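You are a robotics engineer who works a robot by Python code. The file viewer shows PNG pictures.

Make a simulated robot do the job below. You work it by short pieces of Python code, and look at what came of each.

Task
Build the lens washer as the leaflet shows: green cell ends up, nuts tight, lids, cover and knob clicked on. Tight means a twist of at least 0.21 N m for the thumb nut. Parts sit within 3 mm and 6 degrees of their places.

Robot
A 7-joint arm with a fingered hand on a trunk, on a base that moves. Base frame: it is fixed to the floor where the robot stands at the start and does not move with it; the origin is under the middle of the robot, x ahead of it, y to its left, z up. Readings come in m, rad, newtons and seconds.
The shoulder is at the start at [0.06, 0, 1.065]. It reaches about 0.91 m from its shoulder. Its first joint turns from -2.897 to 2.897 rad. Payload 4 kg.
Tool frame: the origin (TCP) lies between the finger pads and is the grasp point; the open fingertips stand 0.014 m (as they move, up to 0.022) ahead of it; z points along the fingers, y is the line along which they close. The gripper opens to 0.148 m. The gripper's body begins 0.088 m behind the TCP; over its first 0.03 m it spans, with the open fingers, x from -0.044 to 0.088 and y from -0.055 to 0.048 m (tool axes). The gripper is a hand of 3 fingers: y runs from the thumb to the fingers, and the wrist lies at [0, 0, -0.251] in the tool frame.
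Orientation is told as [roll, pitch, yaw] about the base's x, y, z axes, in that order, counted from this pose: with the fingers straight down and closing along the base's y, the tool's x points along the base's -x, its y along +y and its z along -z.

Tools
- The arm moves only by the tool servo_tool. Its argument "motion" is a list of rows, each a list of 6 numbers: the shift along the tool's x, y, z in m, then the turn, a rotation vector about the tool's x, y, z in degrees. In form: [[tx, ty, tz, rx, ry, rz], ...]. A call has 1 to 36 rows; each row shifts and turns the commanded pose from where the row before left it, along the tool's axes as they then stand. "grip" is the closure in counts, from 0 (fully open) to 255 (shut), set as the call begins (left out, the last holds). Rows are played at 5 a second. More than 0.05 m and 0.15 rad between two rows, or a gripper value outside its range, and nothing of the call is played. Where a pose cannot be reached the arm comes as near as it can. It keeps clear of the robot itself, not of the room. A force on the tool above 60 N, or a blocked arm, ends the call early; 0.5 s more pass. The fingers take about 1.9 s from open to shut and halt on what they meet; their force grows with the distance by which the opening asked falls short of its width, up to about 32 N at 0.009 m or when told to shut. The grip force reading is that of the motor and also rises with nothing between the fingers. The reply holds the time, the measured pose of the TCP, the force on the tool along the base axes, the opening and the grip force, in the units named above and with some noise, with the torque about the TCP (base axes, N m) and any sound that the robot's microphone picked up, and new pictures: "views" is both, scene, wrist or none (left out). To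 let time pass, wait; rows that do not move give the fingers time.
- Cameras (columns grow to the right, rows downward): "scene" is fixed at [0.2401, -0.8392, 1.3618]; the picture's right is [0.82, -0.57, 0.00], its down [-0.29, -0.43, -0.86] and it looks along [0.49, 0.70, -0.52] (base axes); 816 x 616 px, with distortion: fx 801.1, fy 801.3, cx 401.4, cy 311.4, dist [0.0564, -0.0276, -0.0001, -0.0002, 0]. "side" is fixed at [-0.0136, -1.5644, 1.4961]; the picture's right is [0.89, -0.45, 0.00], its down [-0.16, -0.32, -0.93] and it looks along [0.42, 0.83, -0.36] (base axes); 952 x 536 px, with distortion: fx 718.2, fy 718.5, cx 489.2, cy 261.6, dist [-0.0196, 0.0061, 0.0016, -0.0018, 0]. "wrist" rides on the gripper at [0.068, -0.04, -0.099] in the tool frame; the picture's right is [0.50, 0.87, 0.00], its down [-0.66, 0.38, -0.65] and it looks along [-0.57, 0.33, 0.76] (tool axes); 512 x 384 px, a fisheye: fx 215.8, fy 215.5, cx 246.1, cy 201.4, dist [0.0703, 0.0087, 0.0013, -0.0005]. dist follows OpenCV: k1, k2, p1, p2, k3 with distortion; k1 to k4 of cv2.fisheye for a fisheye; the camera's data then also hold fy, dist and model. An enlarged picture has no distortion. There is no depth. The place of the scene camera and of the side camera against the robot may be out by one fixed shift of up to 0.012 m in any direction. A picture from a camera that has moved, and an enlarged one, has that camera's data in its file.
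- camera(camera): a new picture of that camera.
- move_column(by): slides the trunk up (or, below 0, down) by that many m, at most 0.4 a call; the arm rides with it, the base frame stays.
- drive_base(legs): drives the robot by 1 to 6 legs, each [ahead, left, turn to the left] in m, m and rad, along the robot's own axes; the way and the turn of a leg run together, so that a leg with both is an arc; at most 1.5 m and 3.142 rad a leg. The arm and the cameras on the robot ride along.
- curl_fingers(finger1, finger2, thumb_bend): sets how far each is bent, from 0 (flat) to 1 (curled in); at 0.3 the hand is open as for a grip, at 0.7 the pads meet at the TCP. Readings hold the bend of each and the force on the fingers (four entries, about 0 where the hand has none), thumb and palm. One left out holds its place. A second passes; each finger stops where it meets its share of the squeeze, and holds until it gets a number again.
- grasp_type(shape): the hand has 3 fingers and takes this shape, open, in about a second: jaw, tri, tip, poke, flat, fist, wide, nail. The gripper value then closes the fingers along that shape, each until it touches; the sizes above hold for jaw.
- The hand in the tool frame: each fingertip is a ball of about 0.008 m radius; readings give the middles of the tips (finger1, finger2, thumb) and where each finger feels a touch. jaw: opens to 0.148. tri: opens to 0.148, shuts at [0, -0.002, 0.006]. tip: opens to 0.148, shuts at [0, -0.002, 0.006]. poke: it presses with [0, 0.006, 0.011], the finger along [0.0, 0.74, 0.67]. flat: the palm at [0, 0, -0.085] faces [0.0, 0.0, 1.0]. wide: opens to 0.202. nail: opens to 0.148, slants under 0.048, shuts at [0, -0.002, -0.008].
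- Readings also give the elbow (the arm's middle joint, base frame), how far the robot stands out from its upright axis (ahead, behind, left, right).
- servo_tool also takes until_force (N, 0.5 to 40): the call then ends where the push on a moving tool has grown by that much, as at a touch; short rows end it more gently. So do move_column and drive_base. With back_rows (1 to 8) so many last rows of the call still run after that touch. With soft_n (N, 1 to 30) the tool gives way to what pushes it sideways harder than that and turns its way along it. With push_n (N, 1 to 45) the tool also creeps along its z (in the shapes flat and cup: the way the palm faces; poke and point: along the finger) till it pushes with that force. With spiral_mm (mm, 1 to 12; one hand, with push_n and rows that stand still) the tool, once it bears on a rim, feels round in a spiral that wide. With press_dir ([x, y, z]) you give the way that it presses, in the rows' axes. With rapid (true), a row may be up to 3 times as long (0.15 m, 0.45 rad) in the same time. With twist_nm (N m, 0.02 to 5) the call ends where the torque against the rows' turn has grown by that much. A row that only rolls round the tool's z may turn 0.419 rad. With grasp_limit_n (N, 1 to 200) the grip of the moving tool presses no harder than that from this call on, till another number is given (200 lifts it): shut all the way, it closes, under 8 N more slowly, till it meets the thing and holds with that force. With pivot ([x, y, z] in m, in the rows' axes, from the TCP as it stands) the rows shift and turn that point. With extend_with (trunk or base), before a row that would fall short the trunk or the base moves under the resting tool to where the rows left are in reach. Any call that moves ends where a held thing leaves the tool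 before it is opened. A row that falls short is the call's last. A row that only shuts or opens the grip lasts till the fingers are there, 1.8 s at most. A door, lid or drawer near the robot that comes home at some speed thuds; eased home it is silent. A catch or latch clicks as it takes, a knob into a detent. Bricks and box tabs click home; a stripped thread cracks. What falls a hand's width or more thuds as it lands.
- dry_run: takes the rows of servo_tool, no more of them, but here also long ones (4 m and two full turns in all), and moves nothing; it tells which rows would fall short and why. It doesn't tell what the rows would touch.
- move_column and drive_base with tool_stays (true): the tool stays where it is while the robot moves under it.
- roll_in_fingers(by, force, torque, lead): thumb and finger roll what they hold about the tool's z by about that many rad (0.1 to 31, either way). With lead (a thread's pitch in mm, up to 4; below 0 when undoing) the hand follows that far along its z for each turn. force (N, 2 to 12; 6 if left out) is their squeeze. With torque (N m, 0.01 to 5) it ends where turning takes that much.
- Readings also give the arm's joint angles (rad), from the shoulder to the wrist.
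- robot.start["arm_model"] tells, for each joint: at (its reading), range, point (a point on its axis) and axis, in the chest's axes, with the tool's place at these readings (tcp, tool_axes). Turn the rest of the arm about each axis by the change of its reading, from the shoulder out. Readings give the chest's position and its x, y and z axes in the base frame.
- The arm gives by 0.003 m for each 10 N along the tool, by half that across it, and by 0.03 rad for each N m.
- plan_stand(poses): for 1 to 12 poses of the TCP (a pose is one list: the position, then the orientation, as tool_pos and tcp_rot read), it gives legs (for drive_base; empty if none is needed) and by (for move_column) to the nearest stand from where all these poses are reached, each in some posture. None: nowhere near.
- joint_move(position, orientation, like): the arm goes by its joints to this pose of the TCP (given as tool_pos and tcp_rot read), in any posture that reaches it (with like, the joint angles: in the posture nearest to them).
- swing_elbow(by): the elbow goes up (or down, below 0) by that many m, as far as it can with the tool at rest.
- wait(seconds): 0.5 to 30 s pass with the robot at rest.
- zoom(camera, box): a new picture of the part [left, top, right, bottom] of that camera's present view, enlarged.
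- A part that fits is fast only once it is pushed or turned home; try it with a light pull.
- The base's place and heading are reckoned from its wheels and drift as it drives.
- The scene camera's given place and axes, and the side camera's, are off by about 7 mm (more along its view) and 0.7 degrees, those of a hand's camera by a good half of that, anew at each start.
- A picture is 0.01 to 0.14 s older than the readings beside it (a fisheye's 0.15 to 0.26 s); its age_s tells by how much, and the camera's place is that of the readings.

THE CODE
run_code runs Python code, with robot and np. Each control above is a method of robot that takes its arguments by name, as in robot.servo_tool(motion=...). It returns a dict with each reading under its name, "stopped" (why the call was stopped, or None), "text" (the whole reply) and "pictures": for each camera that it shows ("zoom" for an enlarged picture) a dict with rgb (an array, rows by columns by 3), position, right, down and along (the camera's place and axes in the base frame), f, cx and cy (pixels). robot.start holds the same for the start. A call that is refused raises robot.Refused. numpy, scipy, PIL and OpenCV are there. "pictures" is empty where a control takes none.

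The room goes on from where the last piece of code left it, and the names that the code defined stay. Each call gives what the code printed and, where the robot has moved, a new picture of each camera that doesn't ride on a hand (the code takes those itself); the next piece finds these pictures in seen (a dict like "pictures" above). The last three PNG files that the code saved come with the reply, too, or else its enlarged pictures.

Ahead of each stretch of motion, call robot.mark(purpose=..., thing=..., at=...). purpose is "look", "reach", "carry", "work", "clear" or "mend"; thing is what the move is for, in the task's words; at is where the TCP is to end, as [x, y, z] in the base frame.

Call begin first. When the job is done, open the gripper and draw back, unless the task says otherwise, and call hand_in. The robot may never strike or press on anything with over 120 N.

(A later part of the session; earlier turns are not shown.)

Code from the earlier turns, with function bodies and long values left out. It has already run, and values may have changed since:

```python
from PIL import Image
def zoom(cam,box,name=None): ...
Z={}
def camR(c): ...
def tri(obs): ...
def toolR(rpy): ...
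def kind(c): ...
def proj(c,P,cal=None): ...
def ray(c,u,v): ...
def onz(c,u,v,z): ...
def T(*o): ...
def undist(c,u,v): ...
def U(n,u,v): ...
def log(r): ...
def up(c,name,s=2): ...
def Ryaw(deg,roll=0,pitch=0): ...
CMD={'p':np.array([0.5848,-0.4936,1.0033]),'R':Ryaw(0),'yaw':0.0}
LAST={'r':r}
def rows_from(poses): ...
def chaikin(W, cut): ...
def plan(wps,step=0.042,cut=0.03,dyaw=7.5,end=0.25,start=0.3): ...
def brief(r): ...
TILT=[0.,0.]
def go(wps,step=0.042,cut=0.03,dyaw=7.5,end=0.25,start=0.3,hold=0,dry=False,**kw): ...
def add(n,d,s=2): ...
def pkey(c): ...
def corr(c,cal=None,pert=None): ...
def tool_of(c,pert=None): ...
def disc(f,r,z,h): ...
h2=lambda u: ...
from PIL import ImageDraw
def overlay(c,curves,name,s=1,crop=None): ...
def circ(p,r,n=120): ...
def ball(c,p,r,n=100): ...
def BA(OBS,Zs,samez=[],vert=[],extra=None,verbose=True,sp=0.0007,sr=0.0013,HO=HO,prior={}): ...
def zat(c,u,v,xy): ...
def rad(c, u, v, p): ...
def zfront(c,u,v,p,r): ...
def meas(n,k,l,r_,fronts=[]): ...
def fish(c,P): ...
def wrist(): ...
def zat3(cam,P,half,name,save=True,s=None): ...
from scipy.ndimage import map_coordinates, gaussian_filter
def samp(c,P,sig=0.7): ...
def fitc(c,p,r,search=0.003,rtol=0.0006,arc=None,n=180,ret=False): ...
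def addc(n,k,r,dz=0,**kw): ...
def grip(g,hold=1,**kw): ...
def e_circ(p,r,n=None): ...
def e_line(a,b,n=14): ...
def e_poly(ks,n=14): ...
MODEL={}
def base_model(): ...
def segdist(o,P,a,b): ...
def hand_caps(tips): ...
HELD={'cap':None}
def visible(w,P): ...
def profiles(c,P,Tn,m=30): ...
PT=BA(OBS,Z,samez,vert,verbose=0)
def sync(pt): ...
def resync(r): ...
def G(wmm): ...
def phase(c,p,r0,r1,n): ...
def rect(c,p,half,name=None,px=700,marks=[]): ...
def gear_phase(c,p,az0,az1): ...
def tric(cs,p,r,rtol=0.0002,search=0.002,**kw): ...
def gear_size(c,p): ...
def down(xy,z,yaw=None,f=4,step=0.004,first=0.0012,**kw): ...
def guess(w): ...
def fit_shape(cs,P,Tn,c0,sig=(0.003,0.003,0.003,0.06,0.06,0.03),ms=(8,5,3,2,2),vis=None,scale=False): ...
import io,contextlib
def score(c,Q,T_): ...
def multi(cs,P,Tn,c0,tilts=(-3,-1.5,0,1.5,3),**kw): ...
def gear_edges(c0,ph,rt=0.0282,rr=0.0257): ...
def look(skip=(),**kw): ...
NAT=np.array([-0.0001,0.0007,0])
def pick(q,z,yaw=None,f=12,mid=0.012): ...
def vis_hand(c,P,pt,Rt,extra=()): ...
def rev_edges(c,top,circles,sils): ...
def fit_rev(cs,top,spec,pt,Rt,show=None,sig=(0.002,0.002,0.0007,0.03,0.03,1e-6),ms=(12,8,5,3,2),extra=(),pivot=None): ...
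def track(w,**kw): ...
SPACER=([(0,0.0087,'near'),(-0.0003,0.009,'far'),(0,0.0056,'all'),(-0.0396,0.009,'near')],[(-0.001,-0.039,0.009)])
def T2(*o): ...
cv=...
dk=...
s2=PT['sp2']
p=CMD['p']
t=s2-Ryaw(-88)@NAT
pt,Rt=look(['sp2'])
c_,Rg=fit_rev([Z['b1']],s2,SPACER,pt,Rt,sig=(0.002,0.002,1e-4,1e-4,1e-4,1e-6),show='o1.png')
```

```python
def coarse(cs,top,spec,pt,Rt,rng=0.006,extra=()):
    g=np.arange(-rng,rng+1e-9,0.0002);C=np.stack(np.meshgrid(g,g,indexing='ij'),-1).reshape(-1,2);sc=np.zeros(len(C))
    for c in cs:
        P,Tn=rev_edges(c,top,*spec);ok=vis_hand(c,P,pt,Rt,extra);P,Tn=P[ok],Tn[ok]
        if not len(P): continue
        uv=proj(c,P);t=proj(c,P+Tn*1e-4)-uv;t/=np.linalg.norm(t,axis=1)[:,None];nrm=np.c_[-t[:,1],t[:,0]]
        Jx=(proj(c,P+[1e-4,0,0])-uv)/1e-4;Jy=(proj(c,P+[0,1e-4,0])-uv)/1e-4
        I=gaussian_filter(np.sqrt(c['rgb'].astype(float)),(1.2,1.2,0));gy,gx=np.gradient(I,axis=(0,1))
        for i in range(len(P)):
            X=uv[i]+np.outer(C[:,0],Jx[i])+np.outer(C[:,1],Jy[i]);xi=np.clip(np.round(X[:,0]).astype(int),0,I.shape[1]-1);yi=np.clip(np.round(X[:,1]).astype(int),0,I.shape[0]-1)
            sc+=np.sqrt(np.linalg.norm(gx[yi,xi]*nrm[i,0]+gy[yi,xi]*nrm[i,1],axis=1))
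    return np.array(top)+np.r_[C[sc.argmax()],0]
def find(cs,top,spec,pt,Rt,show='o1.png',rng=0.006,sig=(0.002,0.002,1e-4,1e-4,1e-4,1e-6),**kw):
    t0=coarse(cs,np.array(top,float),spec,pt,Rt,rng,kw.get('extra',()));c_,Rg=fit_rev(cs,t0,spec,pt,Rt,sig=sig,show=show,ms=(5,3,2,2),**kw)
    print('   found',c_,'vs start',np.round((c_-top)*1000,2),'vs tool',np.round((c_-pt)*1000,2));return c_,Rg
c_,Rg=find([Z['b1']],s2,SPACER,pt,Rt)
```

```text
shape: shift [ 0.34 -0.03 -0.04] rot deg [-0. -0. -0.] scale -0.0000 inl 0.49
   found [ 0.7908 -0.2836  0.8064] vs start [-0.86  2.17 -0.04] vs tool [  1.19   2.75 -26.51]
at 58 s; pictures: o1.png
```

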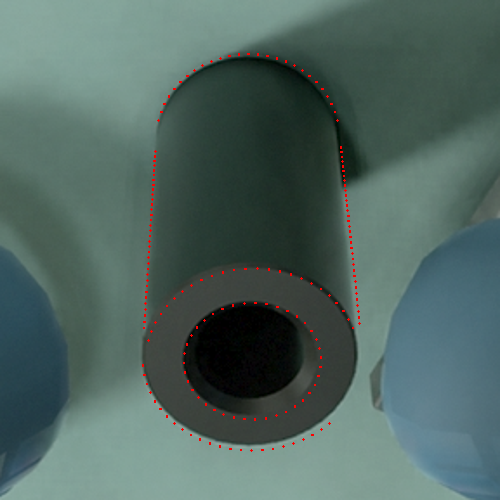

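```python
SPACER=([(0,0.0086,'near'),(-0.0004,0.009,'far'),(0,0.0056,'far'),(-0.0395,0.009,'near')],[(-0.001,-0.039,0.009)])
def find(cs,top,spec,pt,Rt,show='o1.png',rng=0.006,sig=(0.002,0.002,0.0015,1e-4,1e-4,1e-6),dzs=(-0.002,0,0.002),**kw):
    best=None;top=np.array(top,float)
    for dz in dzs:
        t0=coarse(cs,top+[0,0,dz],spec,pt,Rt,rng,kw.get('extra',()))
        with contextlib.redirect_stdout(io.StringIO()): c_,Rg=fit_rev(cs,t0,spec,pt,Rt,sig=sig,ms=(5,3,2,2),**kw)
        sc=0
        for c in cs:
            P,Tn=rev_edges(c,c_,*spec);ok=vis_hand(c,P,pt,Rt,kw.get('extra',()))
            if ok.any(): sc+=score(c,c_+(P[ok]-c_)@Rg.T,Tn[ok])
        print('     dz',dz,np.round((c_-top)*1000,2),'score %.3f'%sc)
        if best is None or sc>best[0]: best=(sc,c_)
    c_,Rg=fit_rev(cs,best[1],spec,pt,Rt,sig=sig,show=show,ms=(3,2,2),**kw)
    print('   found',c_,'vs start',np.round((c_-top)*1000,2),'vs tool',np.round((c_-pt)*1000,2));return c_,Rg
c_,Rg=find([Z['b1']],s2,SPACER,pt,Rt)
```

```text
dz -0.002 [-0.35  0.99 -2.44] score 0.576
     dz 0 [-0.39  1.05 -2.32] score 0.575
     dz 0.002 [-0.42  1.1  -2.22] score 0.574
   shape: shift [ 0.01 -0.02 -0.03] rot deg [ 0. -0. -0.] scale -0.0000 inl 0.88
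   found [ 0.7913 -0.2848  0.8039] vs start [-0.34  0.97 -2.47] vs tool [  1.71   1.56 -28.93]
at 58 s; pictures: o1.png
```

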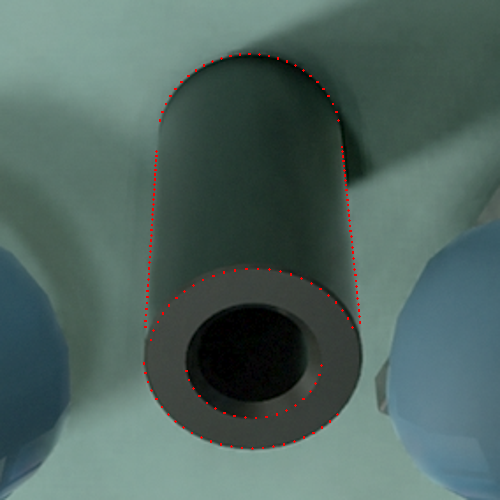

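```python
sync(s2-(c_-pt));r=pick(s2,0.8055)
pt,Rt=look(['sp2']);zat3('wrist',s2-[0,0,0.015],50,'b1',save=False)
c_,Rg=find([Z['b1']],s2,SPACER,pt,Rt,show=None);off=Rt.T@(c_-pt);print('in tool',off*1000)
MODEL.pop('sp2')
tgt=PT['postR']-Ryaw(-88)@(off*[1,1,0])
robot.mark(purpose='carry',thing='spacer',at=[float(tgt[0]),float(tgt[1]),0.827])
p=CMD['p'];zh=0.8501+0.0035+0.040+off[2]
r=go([[p[0],p[1],0.918,-88],[tgt[0],tgt[1],0.918,-88],[tgt[0],tgt[1],zh,-88]],step=0.035,cut=0.014,end=0.12)
HELD['cap']=(np.array([0,0,0.0]),np.array([0,0,0.035]),0.010)
pt,Rt=look(['postR'])
zat3('wrist',pt-[0,0,0.035],55,'b1');zat3('scene',PT['postR']+[0,0,0.012],68,'a2')
c_,Rg=find([Z['b1'],Z['a2']],pt+Rt@off,SPACER,pt,Rt,sig=(0.002,0.002,0.001,0.03,0.03,1e-6),dzs=(0,));print('top',(c_-PT['postR'])*1000,'bottom',(c_+Rg@[0,0,-0.04]-PT['postR'])*1000)
```

```text
t 58.9 pos [0.7917, -0.2832, 0.804] err [ 0.7  2.5 -1.5] rot [  0.06   0.17 -88.06] F [0.1, -0.1, 0.2] T [0.01, -0.03, 0.0] w 0.0283 ff 0.0 [0.1, 0.1, 0.0, 0.0, 0.0, 0.1] stop None
    ["joints allow a turn about the tool's z of: [4.014, -3.665]"]
t 60.0 pos [0.7917, -0.283, 0.8041] err [ 0.7  2.7 -1.4] rot [  0.06   0.17 -88.06] F [0.4, 0.3, -0.5] T [-0.01, -0.04, 0.0] w 0.0144 ff 8.4 [8.2, 8.8, 0.0, 0.1, 8.6, 0.0] stop None
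    ['mean force: [-0.22, -0.04, -0.03]', 'touch: [[0.0091, 0.0039, 0.0051], [-0.0073, 0.0048, 0.0061], [-0.0008, -0.0077, 0.0055]]', "joints allow a turn about the tool's z of: [4.014, -3.665]"]
   tips r [15.2 14.8 14. ] z [4.9 6.4 6. ] centre [0.22 0.69] dia 13.4
W21 cam-tool minus cmd [-0.5  2.4 -1.1] [ 4.1 -2.   0.6]
track ['postR 5/16'] 
   tool [ 0.7909 -0.2841  0.8047] minus cmd [-0.12  1.66 -0.84] rot [ 0.6 -0.6  0.8] pert [ 0.5 -0.6  0.2 -0.7  0.5 -0.8]
     dz -0.002 [ 1.26  0.55 -2.47] score 0.453
     dz 0 [ 0.56  0.96 -1.11] score 0.480
     dz 0.002 [-1.18  4.69  2.43] score 0.377
   shape: shift [-0.01  0.01  0.06] rot deg [-0.  0. -0.] scale 0.0000 inl 0.79
   found [ 0.7922 -0.2848  0.8054] vs start [ 0.55  0.97 -1.05] vs tool [ 1.37 -0.76  0.71]
in tool [-0.8085  1.3441 -0.706 ]
t 62.1 pos [0.7479, -0.2112, 0.8916] err [ 0.5  2.2 -1.3] rot [  0.06   0.17 -88.06] F [0.8, 0.4, -0.6] T [-0.03, -0.01, 0.01] w 0.015 ff 8.0 [7.3, 7.8, 0.0, 0.1, 7.8, 0.0] stop None
    ['touch: [[0.009, 0.0041, 0.0045], [-0.0068, 0.0045, 0.0054], [0.0, -0.0084, 0.0044]]', "joints allow a turn about the tool's z of: [3.84, -3.84]"]
W22 cam-tool minus cmd [-0.9  2.7 -0.9] [ 3.1 -1.5  0. ]
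track ['R 50/56', 'holeL 18/23', 'pin 13/16', 'gR 5/17'] 
   tool [ 0.7475 -0.2119  0.8944] minus cmd [0.08 1.56 1.48] rot [-0.1 -0.9  0.9] pert [ 1.  -1.   2.4 -0.4 -0.2 -0.2]
     dz 0 [-0.5   2.74  0.05] score 0.834
   shape: shift [-0.02 -0.08  0.05] rot deg [ 0.08 -0.43 -0.  ] scale -0.0000 inl 0.68
   found [ 0.7483 -0.21    0.8952] vs start [-0.52  2.66  0.1 ] vs tool [0.85 1.9  0.8 ]
top [-0.4426  4.22   45.0264] bottom [-0.1393  4.2767  5.0276]
at 62 s; pictures: scene, side, b1.png, a2.png, o1.png
```

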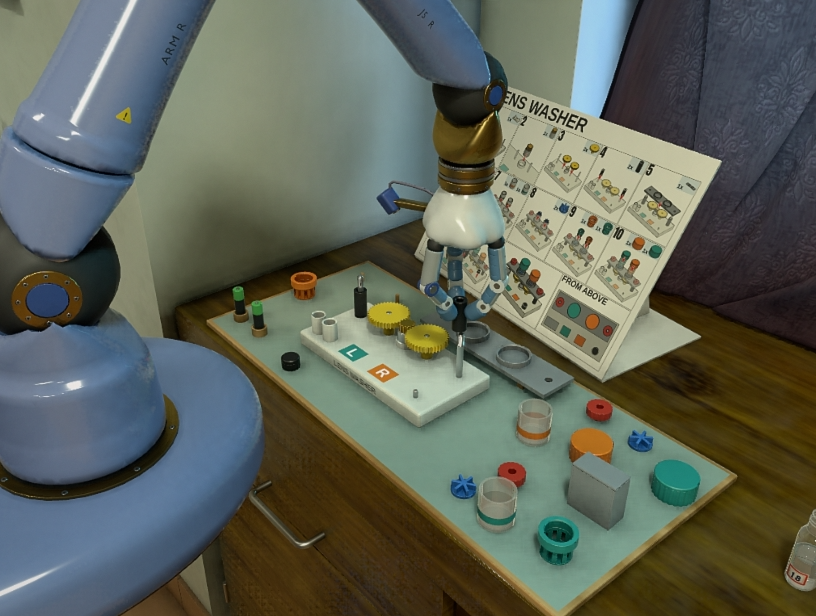

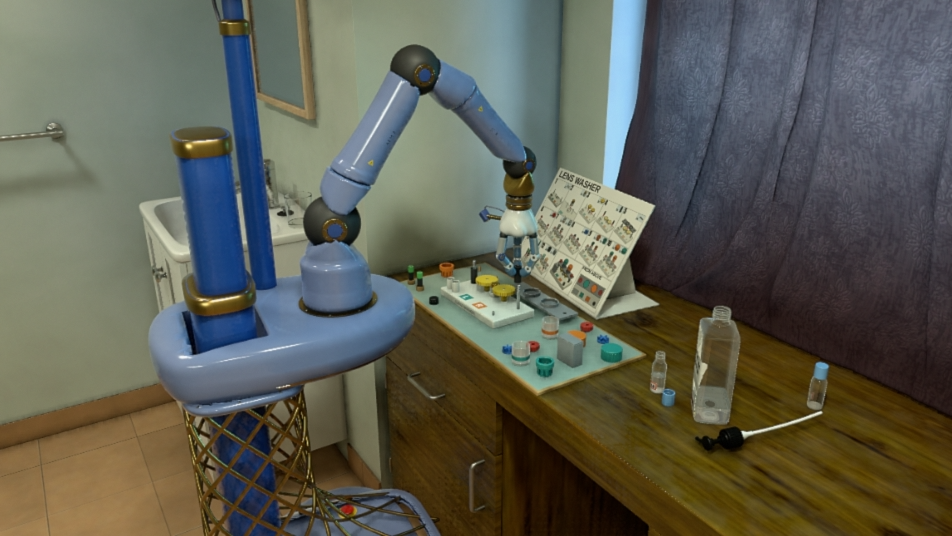

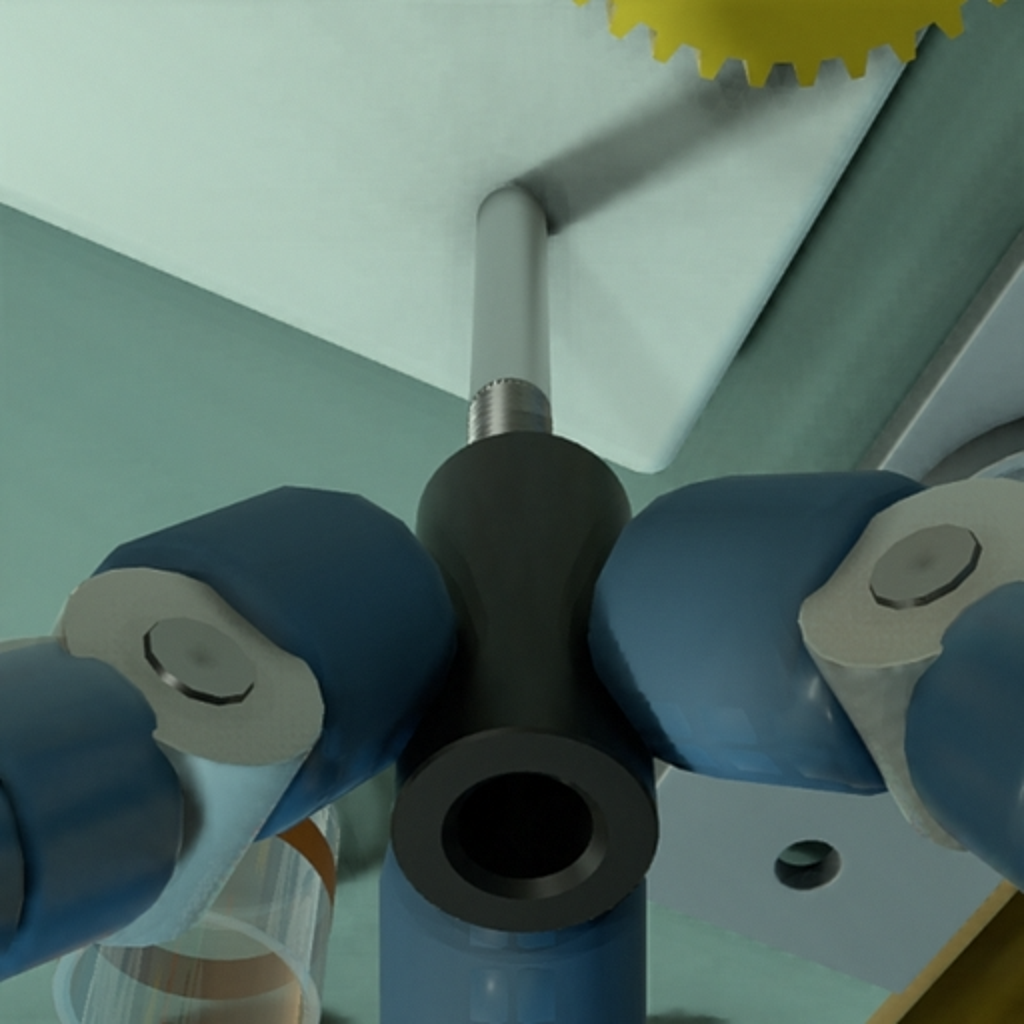

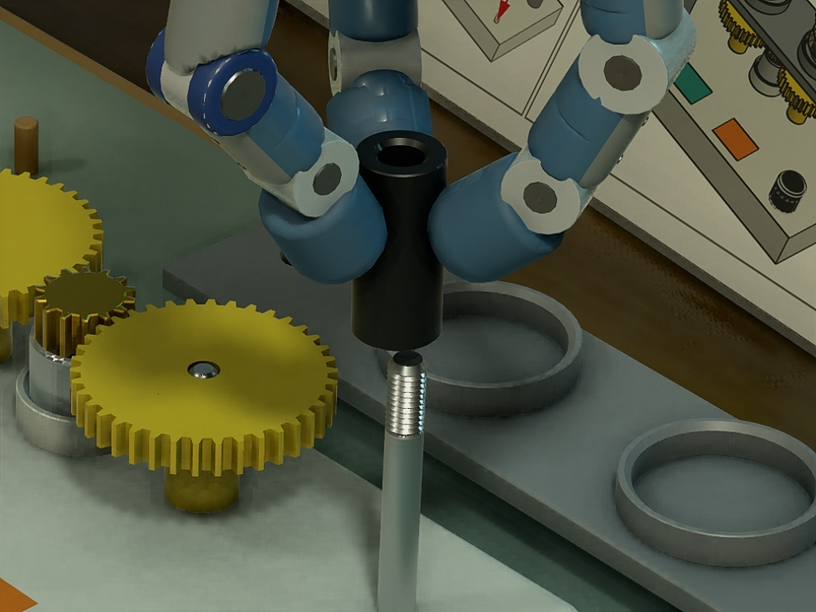

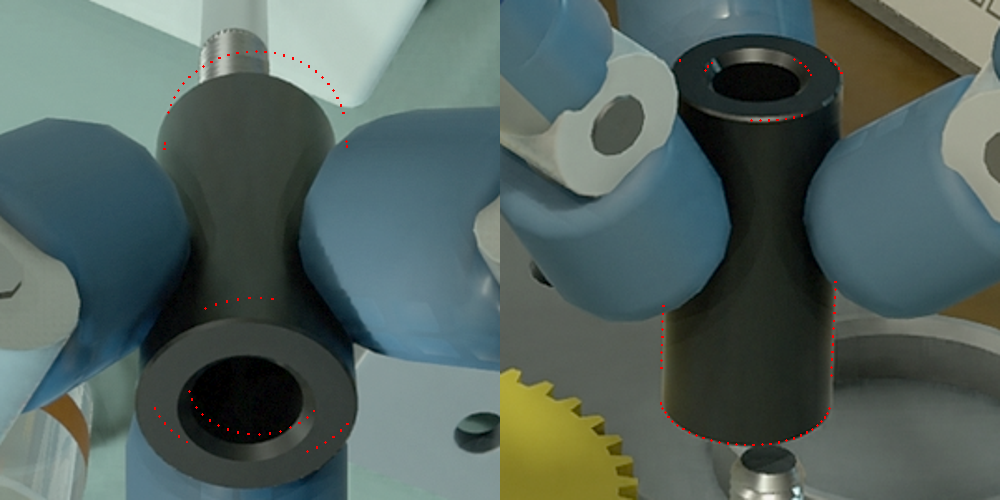

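```python
def cross(l1,az1,l2,az2):
    A=np.array([[np.cos(np.radians(a)),np.sin(np.radians(a))] for a in(az1,az2)]);return np.linalg.solve(A,[l1,l2])
def latoff(c,part,target,p,s=1):
    """part/target: two silhouette pixels each; sideways offset part-target (m) and its azimuth"""
    f=lambda uv:[(uv[0]+.5)/s-.5,(uv[1]+.5)/s-.5]
    a=np.mean([rad(c,*f(u),p) for u in part]);b=np.mean([rad(c,*f(u),p) for u in target]);o,_=corr(c)
    return b-a,np.degrees(np.arctan2(p[1]-o[1],p[0]-o[0]))-90
l1=latoff(Z['b1'],[(416,520),(631,520)],[(468,430),(553,430)],PT['postR'],2);l2=latoff(Z['a2'],[(352,325),(441,325)],[(389,375),(426,375)],PT['postR'])
print(l1,l2)
l1=(-l1[0],l1[1]) if l1[0]<0 else l1
d=cross(0.00109,32,l2[0],l2[1]);print(d)
p=CMD['p'].copy();dz=0.8935-p[2]
r=down(p[:2]-d,0.8275-dz,first=0.002,step=0.005)
pt,Rt=look(['postR']);zat3('scene',PT['postR']+[0,0,-0.02],68,'a2')
```

```text
(np.float64(-0.001125383480339659), np.float64(-148.33700940257913)) (np.float64(-0.002630784251966763), np.float64(-39.27320486816263))
[-0.0007  0.0032]
t 65.5 pos [0.75, -0.2137, 0.8257] err [ 1.8  3.  -1.2] rot [  0.06   0.17 -88.06] F [0.4, -0.1, -0.6] T [0.0, -0.02, -0.01] w 0.0148 ff 7.9 [6.8, 7.2, 0.0, 0.1, 7.6, 0.1] stop None
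    ['touch: [[0.0093, 0.0034, 0.0047], [-0.0063, 0.0043, 0.0061], [0.0001, -0.0077, 0.0051]]', "joints allow a turn about the tool's z of: [4.014, -3.84]"]
W23 cam-tool minus cmd [ 0.4  3.5 -1.9] [ 3.5 -1.9  0. ]
track ['R 35/56', 'holeL 23/23', 'holeR 3/23', 'pin 15/16', 'gR 4/17'] 
   tool [ 0.7485 -0.2149  0.8266] minus cmd [ 0.35  1.77 -0.32] rot [ 0.2 -0.9  0.7] pert [ 0.  -1.7  1.5 -0.6  0.2 -0.3]
at 66 s; pictures: scene, side, a2.png
```

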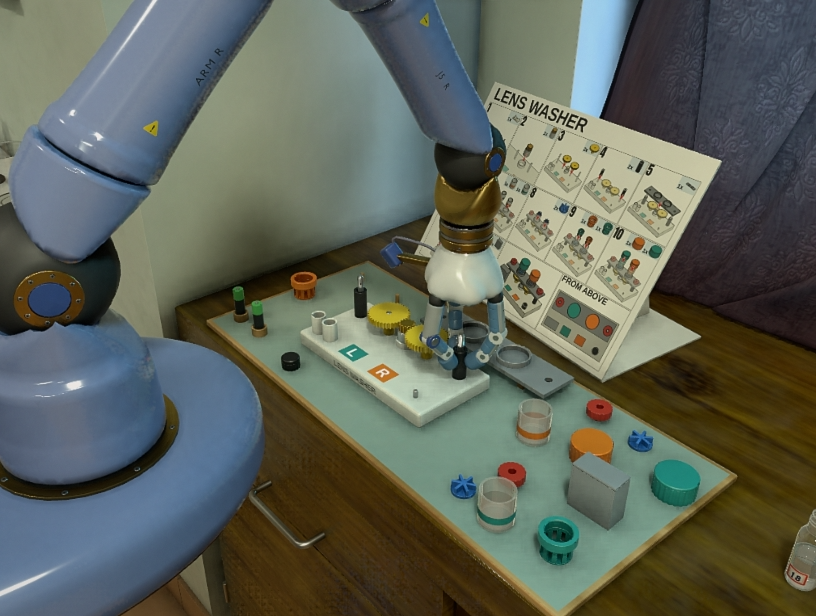

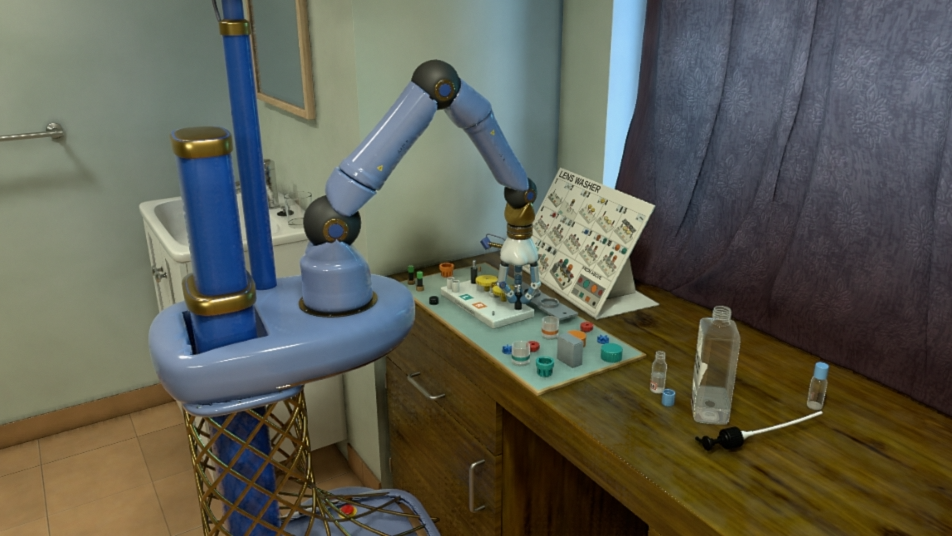

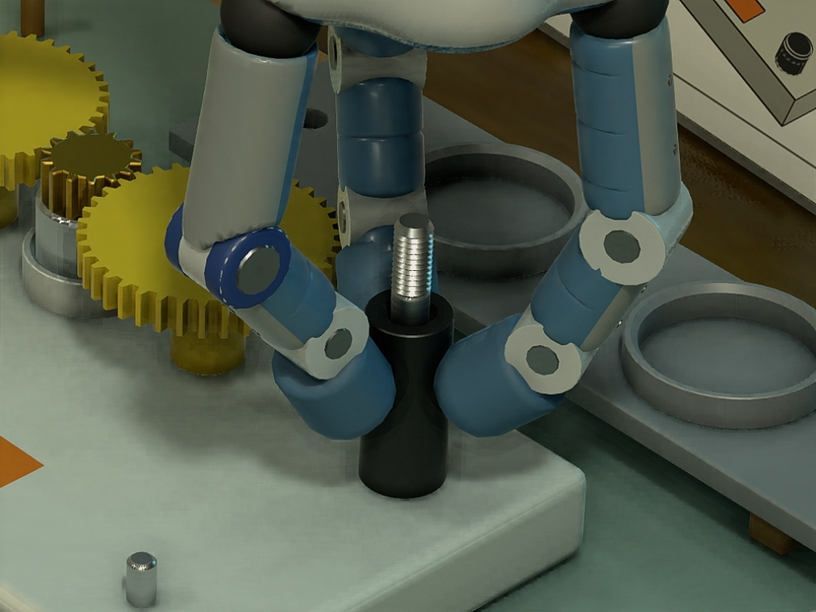

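```python
print('spacer foot z',zfront(Z['a2'],403,498,PT['postR'],0.009))
def release(wmm,z,wait=3,step=0.03):
    p=CMD['p'];Q=plan([[p[0],p[1],z]],step=step,end=0.6)
    poses=[(q[:3],Ryaw(q[3],*TILT)) for q in Q];rows=[[0.]*6]*wait+rows_from(poses)
    r=robot.servo_tool(motion=rows,grip=G(wmm));CMD.update(p=Q[-1][:3].copy(),R=poses[-1][1]);r['cmd']=CMD['p'].copy();log(r);LAST['r']=r;brief(r);HELD['cap']=None;return r
CMD['p']=np.array([0.7485,-0.2143,0.8266])
robot.mark(purpose='clear',thing='spacer',at=[0.7485,-0.2143,0.872])
r=release(28,0.872)
hl,hr=PT['holeL'],PT['holeR'];dc=(hl+hr)/2;da=np.degrees(np.arctan2(hr[0]-hl[0],hl[1]-hr[1]));print(dc,da)
vdir=np.array([np.cos(np.radians(da)),np.sin(np.radians(da)),0]);t=dc+0.0112*vdir
robot.mark(purpose='reach',thing='deck',at=[float(t[0]),float(t[1]),0.788])
r=go([[t[0],t[1],0.876,da-90],[t[0],t[1],0.812,da-90]],grip=G(94),cut=0.02,step=0.03,end=0.12)
pt,Rt=look()
w=Z['Wn'];up(w,'w0.png');zat3('scene',dc+[0,0,0.01],100,'a2')
```

```text
spacer foot z 0.7892062493126507
t 68.0 pos [0.7482, -0.215, 0.8727] err [-0.3 -0.7  0.7] rot [  0.06   0.17 -88.06] F [0.2, 0.3, 0.0] T [0.01, -0.01, -0.04] w 0.0277 ff 0.1 [0.0, 0.1, 0.0, 0.0, 0.1, 0.0] stop None
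    ["joints allow a turn about the tool's z of: [4.014, -3.84]"]
[ 0.8299 -0.181   0.7845] 5.466149967526431
t 69.9 pos [0.8417, -0.1812, 0.8112] err [ 0.6 -1.2 -0.8] rot [ -0.06   0.   -84.74] F [0.9, -0.4, 0.5] T [0.03, 0.02, 0.0] w 0.093 ff 0.0 [0.1, 0.1, 0.0, 0.1, 0.0, 0.0] stop None
    ["joints allow a turn about the tool's z of: [3.665, -3.665]"]
W24 cam-tool minus cmd [-0.6 -0.3 -0.9] [ 0.3 -2.1 -5.7]
track ['R 12/22', 'postR 9/16', 'holeL 15/23', 'holeR 3/23', 'pin 11/16', 'gR 10/17'] 
   tool [ 0.8419 -0.1817  0.813 ] minus cmd [ 0.78 -1.77  0.99] rot [-0.8 -1.3 -0.9] pert [ 1.5 -1.4  1.9 -1.2  1.7  1.6]
at 70 s; pictures: scene, side, w0.png, a2.png
```

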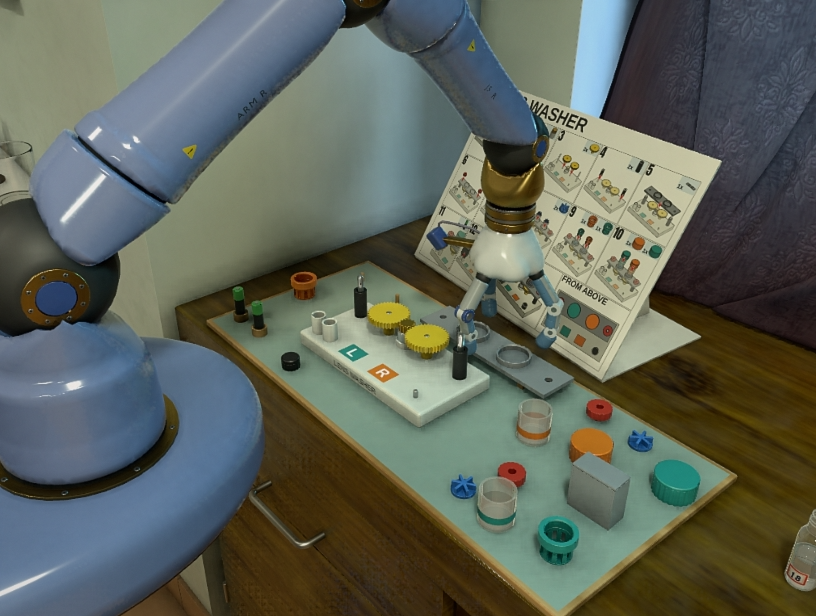

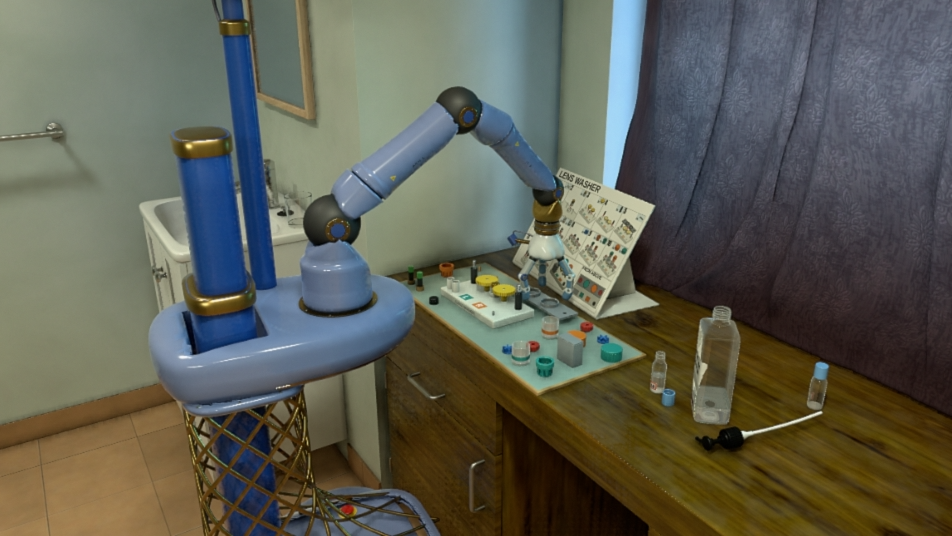

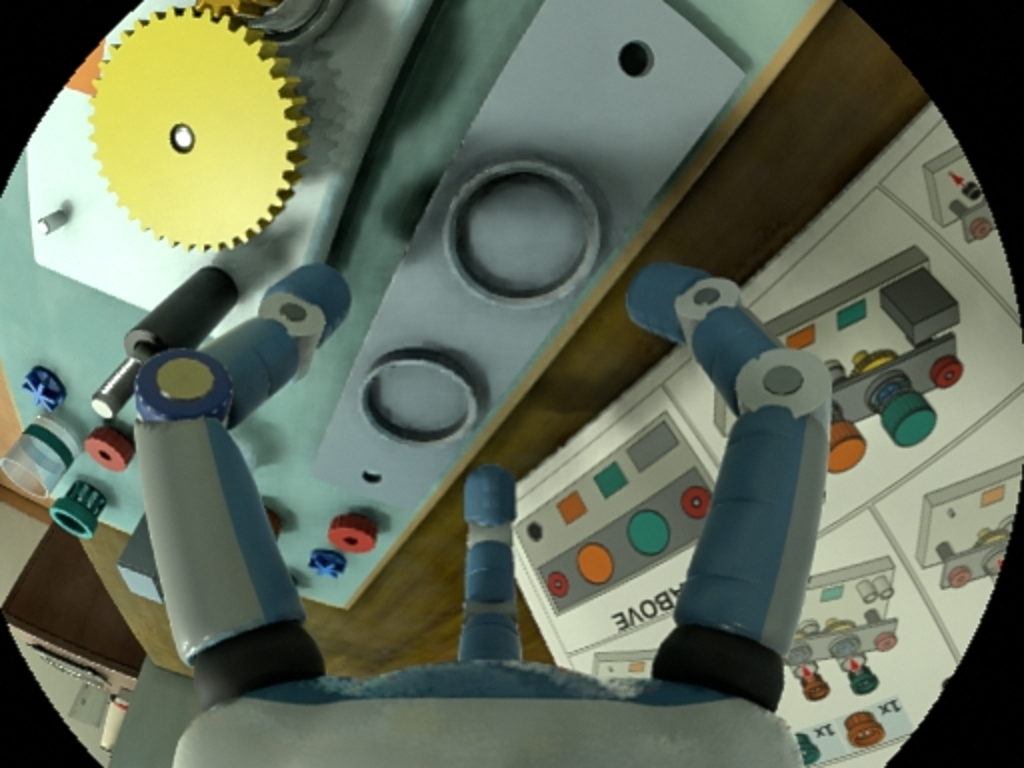

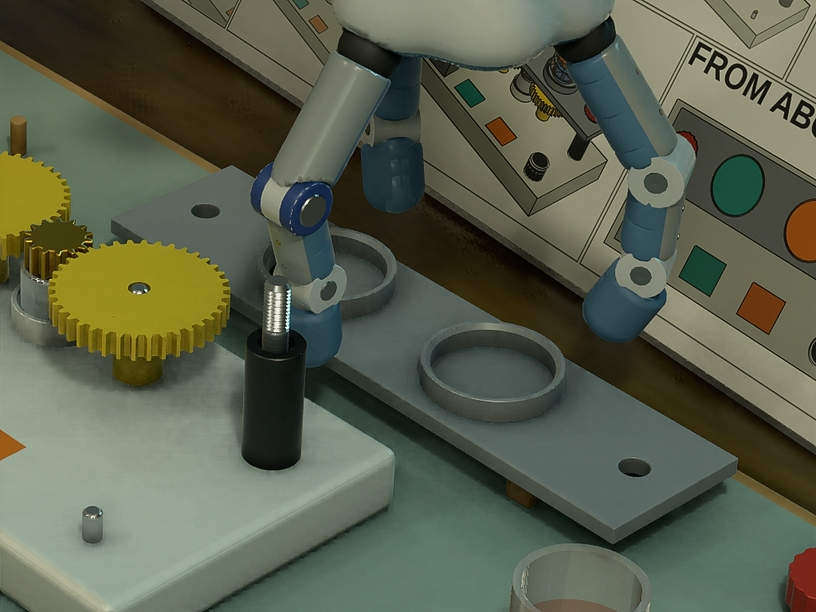

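```python
udir=np.array([vdir[1],-vdir[0],0])
for uv in [(185,48),(47,111),(617,462),(759,381)]:
    p=onz(Z['p5'],*uv,dc[2])-dc;print('corner u,v',round(p@udir*1000,1),round(p@vdir*1000,1))
zr=[zat(Z['p5'],292,160,dc-0.0372*udir),zat(Z['p5'],481,272,dc+0.0372*udir)];print(zr)
for s in(-1,1):
    q,R_,inl=fitc(Z['p5'],np.r_[(dc+s*0.0372*udir)[:2],np.mean(zr)],0.0225,search=0.002,rtol=0.001);print((q-dc)@udir,(q-dc)@vdir,R_,inl)
for uv in [(510,497),(520,507),(536,498)]: p=onz(Z['a2'],*uv,0.7665)-dc;print('block',round(p@udir*1000,1),round(p@vdir*1000,1))
```

```text
corner u,v -112.9 28.0
corner u,v -111.8 -28.7
corner u,v 112.7 -28.5
corner u,v 112.7 27.6
[np.float64(0.792075330875398), np.float64(0.7919757507826246)]
-0.03752966405121745 0.00041349695859085086 0.02266185336586248 0.6222222222222222
0.03658262155833466 0.0003608512108706291 0.022641094190201407 0.7388888888888889
block 66.8 -21.1
block 72.3 -22.5
block 72.2 -15.3
at 70 s; pictures: none, as the robot has not moved
```

```python
HS=np.linalg.norm(hl-hr)/2;print(HS)
def deck_edges(c0,ang):
    v=np.array([np.cos(np.radians(ang)),np.sin(np.radians(ang)),0]);u=np.array([v[1],-v[0],0]);c0=np.array(c0)
    K=[c0+a*0.1125*u+b*0.0281*v for a,b in[(-1,-1),(1,-1),(1,1),(-1,1)]]
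    L=[e_line(K[i],K[(i+1)%4],n) for i,n in enumerate([50,14,50,14])]
    for s in(-1,1): L+=[e_circ(c0+s*HS*u,0.0048,30),e_circ(c0+s*0.0371*u+[0,0,0.0075],0.0226,60)]
    return np.vstack([l[0] for l in L]),np.vstack([l[1] for l in L])
def deck_fit(c0,ang,pt,Rt,cams=('wrist',),show='o1.png',sig=(0.003,0.003,0.002,0.02,0.02,0.02),ms=(10,7,5,3,2,2)):
    v=np.array([np.cos(np.radians(ang)),np.sin(np.radians(ang)),0]);u=np.array([v[1],-v[0],0]);cs=[]
    if 'wrist' in cams: cs+=[zat3('wrist',c0+s*u,h,'d%d'%i,save=False) for i,(s,h) in enumerate([(-0.085,75),(-0.03,70),(0.06,60)])]
    if 'scene' in cams: cs+=[zat3('scene',c0+s*u,68,'e%d'%i,save=False) for i,s in enumerate([-0.06,0.06])]
    P,Tn=deck_edges(c0,ang);vis=[vis_hand(c,P,pt,Rt) for c in cs]
    c_,Rg,Q=fit_shape(cs,P,Tn,c0,sig=sig,ms=ms,vis=vis)
    if show:
        ims=[]
        for c,ok in zip(cs,vis):
            im=Image.fromarray(c['rgb']).copy();d=ImageDraw.Draw(im)
            for a,b in proj(c,Q[ok]): d.ellipse([a-.7,b-.7,a+.7,b+.7],fill=(255,0,0))
            ims.append(np.array(im.resize((int(im.width*512/im.height),512))))
        Image.fromarray(np.hstack(ims)).save(show)
    return c_,Rg,u
c_,Rg,u=deck_fit(dc,da,pt,Rt);print('vs tool',(c_-pt)*1000,'in tool',Rt.T@(c_-pt)*1000)
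```

```text
0.09615459666310294
   shape: shift [ 0.14  0.25 -0.49] rot deg [-0.02  0.48  0.07] scale -0.0000 inl 0.89
vs tool [-11.7919   0.9528 -28.9753] in tool [  2.0505 -11.6661  28.9694]
at 70 s; pictures: o1.png
```

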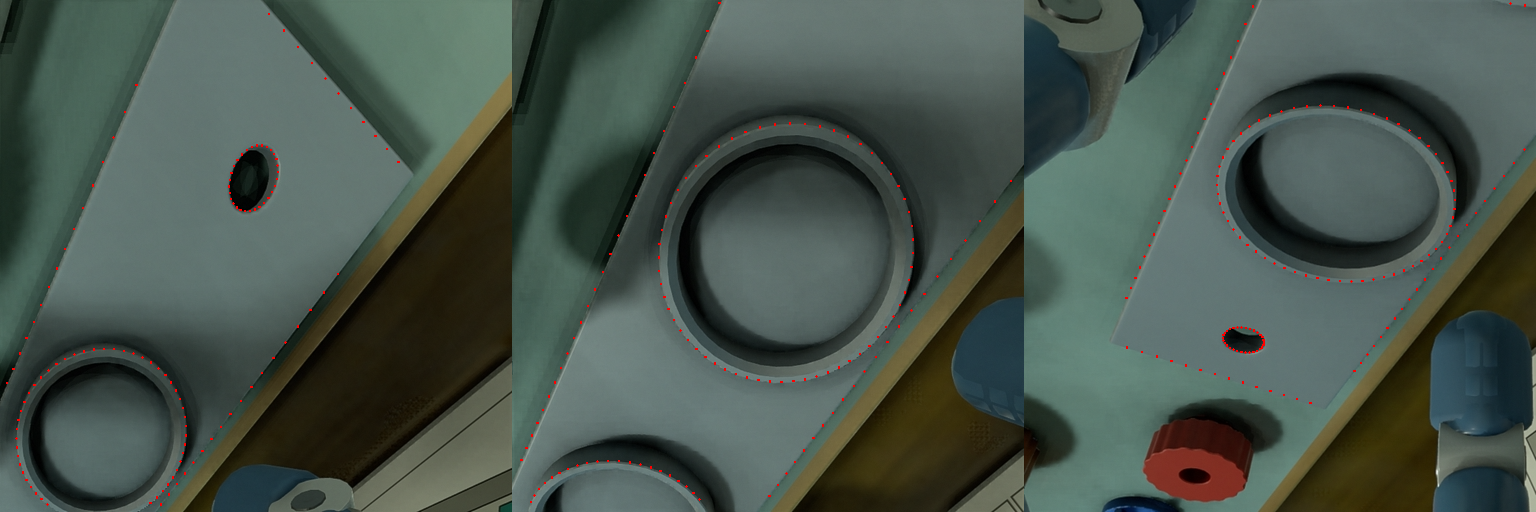

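```python
rel=c_-pt;ptc=dc-rel;print(ptc)
c=zat3('scene',ptc+[0,0,0.005],80,'a2',save=False);c2=zat3('side',ptc+[0,0,0.005],80,'a3',save=False)
tp=[ptc+Rt@np.array(t) for t in LAST['r']['fingertips']];print(LAST['r']['fingertips'])
overlay(c,[(ball(c,t,0.008),(255,0,0)) for t in tp],'o1.png');overlay(c2,[(ball(c2,t,0.008),(255,0,0)) for t in tp],'o2.png')
c=Z['m6'];pt0=np.array([0.7484,0.0276,0.801]);tp=[pt0+Ryaw(30)@disc(f,0.0255,0.006,0) for f in '12t'];overlay(c,[(ball(c,t,0.008),(255,0,0)) for t in tp],'o3.png')
```

```text
[ 0.8417 -0.182   0.8135]
[[0.0476, 0.0265, 0.0055], [-0.0475, 0.0273, 0.0059], [0.0004, -0.0548, 0.0057]]
at 70 s; pictures: o1.png, o2.png, o3.png
```

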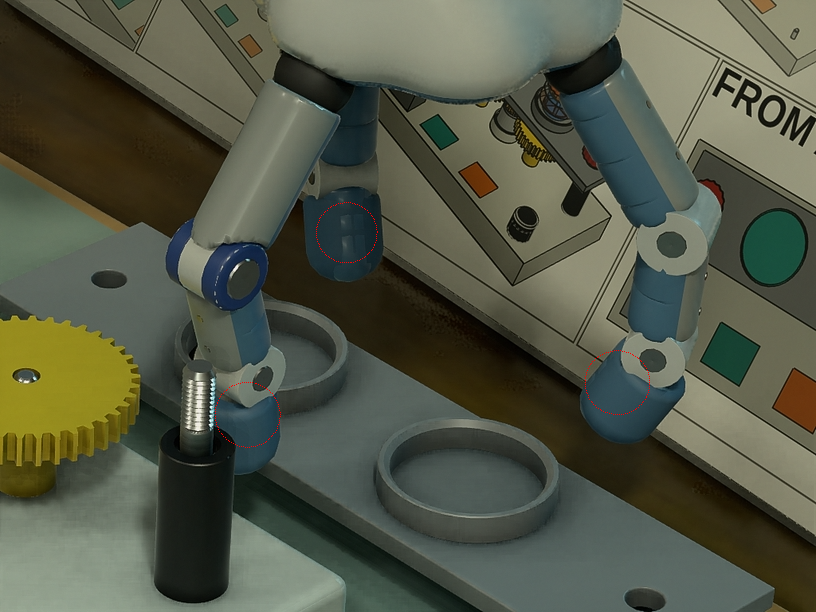

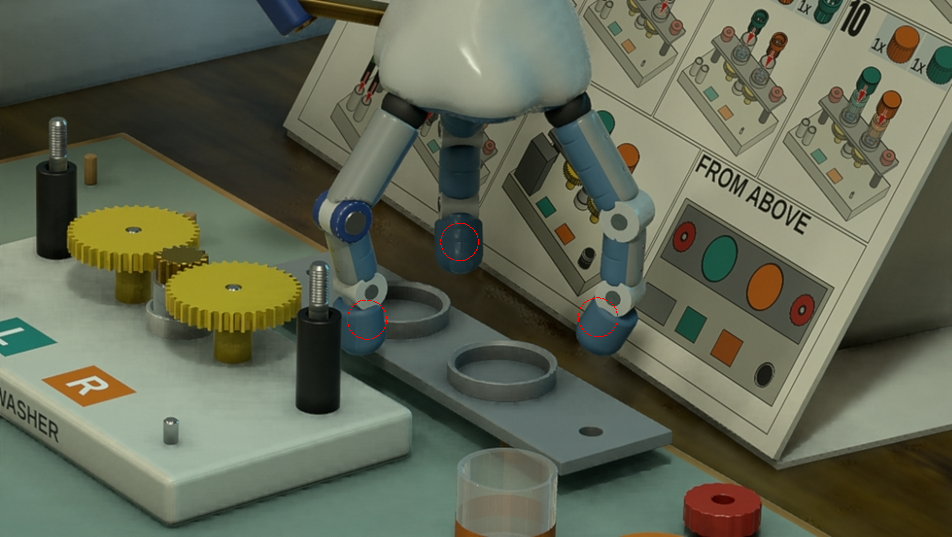

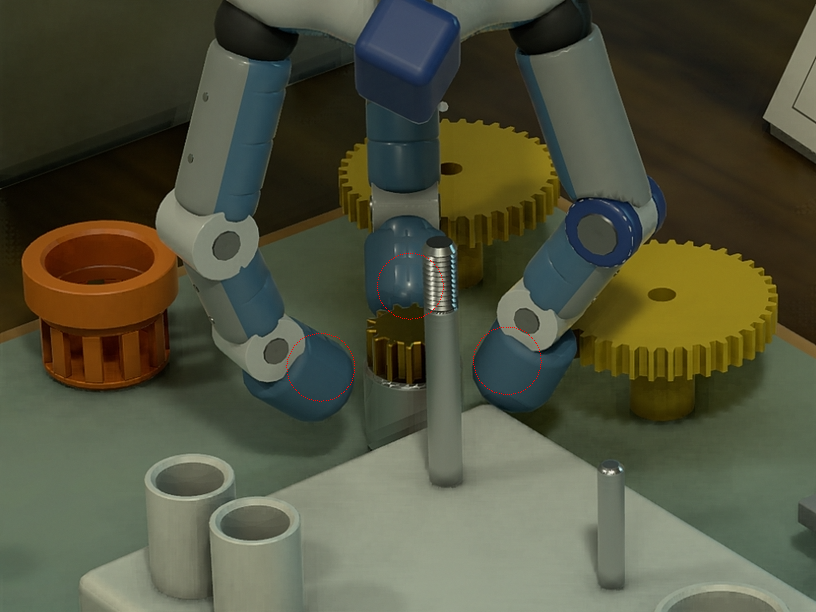

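```python
sync(ptc)
t=dc+0.0113*vdir
r=go([[t[0],t[1],0.805,da-90+0.15],[t[0],t[1],0.7922,da-90+0.15]],step=0.012,cut=0.005,end=0.2)
r=grip(255,grasp_limit_n=16)
pt,Rt=look(['holeL','holeR'])
c_,Rg,u=deck_fit(dc,da,pt,Rt,show=None);print('in tool',Rt.T@(c_-pt)*1000)
zat3('scene',dc+[0,0,0.01],90,'a2')
```

```text
t 71.2 pos [0.8411, -0.1787, 0.7895] err [-0.1  1.3 -2.7] rot [ -0.17  -0.06 -84.34] F [0.8, -0.4, 0.7] T [0.01, 0.03, 0.02] w 0.0929 ff 0.0 [0.1, 0.0, 0.0, 0.0, 0.7, 0.0] stop None
    ['touch: [-, -, [0.0004, -0.0636, -0.0008]]', "joints allow a turn about the tool's z of: [3.665, -3.665]"]
t 72.5 pos [0.841, -0.1789, 0.7895] err [-0.2  1.1 -2.7] rot [ -0.11  -0.06 -84.34] F [-0.2, 0.0, -1.2] T [0.0, 0.03, 0.01] w 0.0766 ff 6.0 [0.1, 1.2, 0.0, 0.1, 0.8, 0.0] stop None
    ['mean force: [0.25, -0.05, 0.13]', 'touch: [-, [-0.0372, 0.0153, 0.0068], [0.0, -0.0418, 0.0053]]', "joints allow a turn about the tool's z of: [3.665, -3.665]"]
   tips r [47.9 43.5 48.2] z [6.3 6.8 5.9] centre [ 2.58 -1.71] dia 77.1
W25 cam-tool minus cmd [-0.3  1.2 -3.2] [ 1.5  0.1 -0.1]
track ['postR 13/16', 'gR 17/17'] 
   tool [ 0.8409 -0.1791  0.7894] minus cmd [-0.25  0.89 -2.82] rot [ 1.3 -0.7 -0.2] pert [ 0.1 -0.2  0.3 -1.2  0.9  0.5]
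   shape: shift [-0.45 -0.13 -2.75] rot deg [-1.02  1.1  -0.47] scale -0.0000 inl 0.67
in tool [ -0.962  -11.5971   7.6329]
at 73 s; pictures: scene, side, a2.png
```

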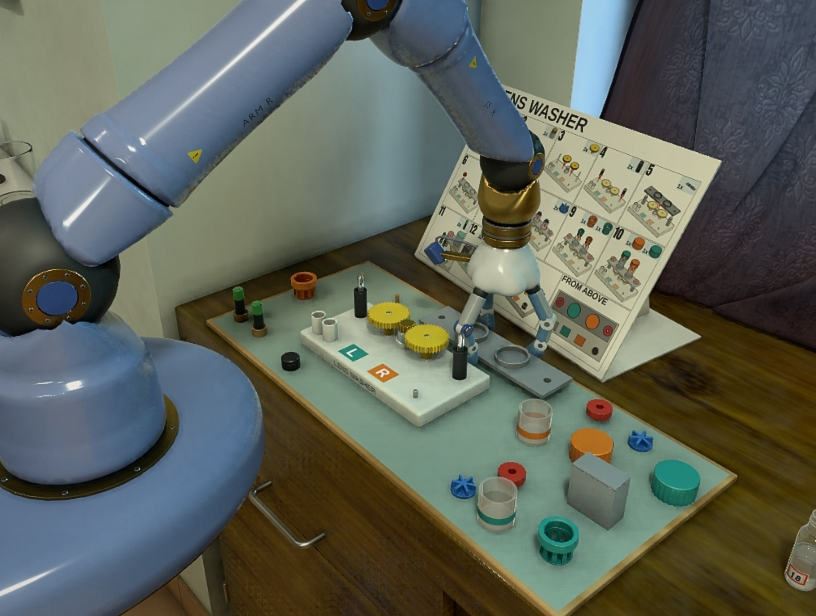

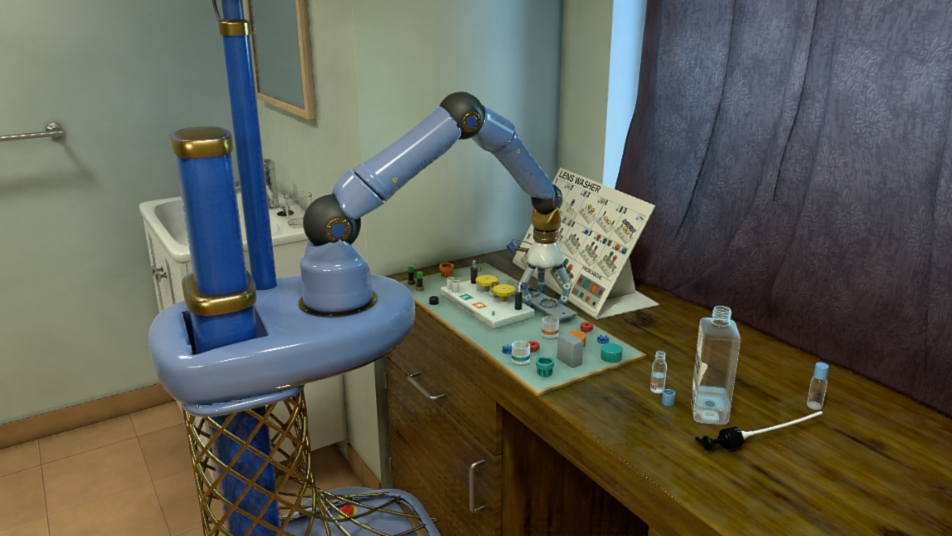

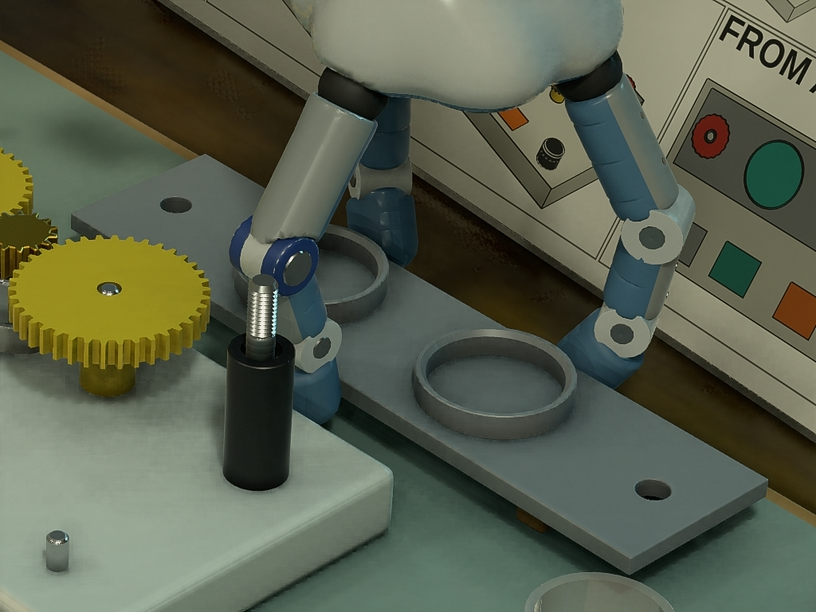

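```python
r=robot.servo_tool(motion=[[0.]*6]*3);log(r);LAST['r']=r;brief(r);print(r['fingertips'],r['bend'])
pt,Rt=look(['holeL','holeR'])
c_,Rg,u=deck_fit(dc-[0,0,0.002],da-0.5,pt,Rt);print('in tool',Rt.T@(c_-pt)*1000)
zat3('scene',dc+[0,0,0.01],90,'a2')
```

```text
t 73.6 pos [0.841, -0.1788, 0.7892] err [-0.2  1.2 -3. ] rot [ -0.11  -0.06 -84.34] F [0.0, 0.9, -0.8] T [-0.01, 0.01, 0.02] w 0.0663 ff 15.5 [8.8, 12.3, 0.0, 0.0, 21.2, 0.1] stop None
    ['mean force: [-0.11, -0.14, 0.11]', 'touch: [[0.0272, 0.0141, 0.0045], [-0.027, 0.0143, 0.005], [0.0001, -0.042, 0.0061]]', "joints allow a turn about the tool's z of: [3.665, -3.665]"]
[[0.028, 0.0191, 0.0048], [-0.0266, 0.0195, 0.0049], [0.0006, -0.0467, 0.0061]] [0.57, 0.57, 0.49]
W26 cam-tool minus cmd [-0.3  1.3 -3.5] [ 1.6 -0.2 -0.2]
track ['postR 11/16', 'gR 16/17'] 
   tool [ 0.8409 -0.179   0.789 ] minus cmd [-0.3   0.96 -3.16] rot [ 1.3 -0.9 -0.4] pert [ 0.  -0.2  0.3 -1.3  1.   0.5]
   shape: shift [0.22 0.17 0.08] rot deg [ 0.1  -5.77  0.2 ] scale 0.0000 inl 0.62
in tool [ -0.81   -10.8611   6.4619]
at 74 s; pictures: scene, side, o1.png, a2.png
```

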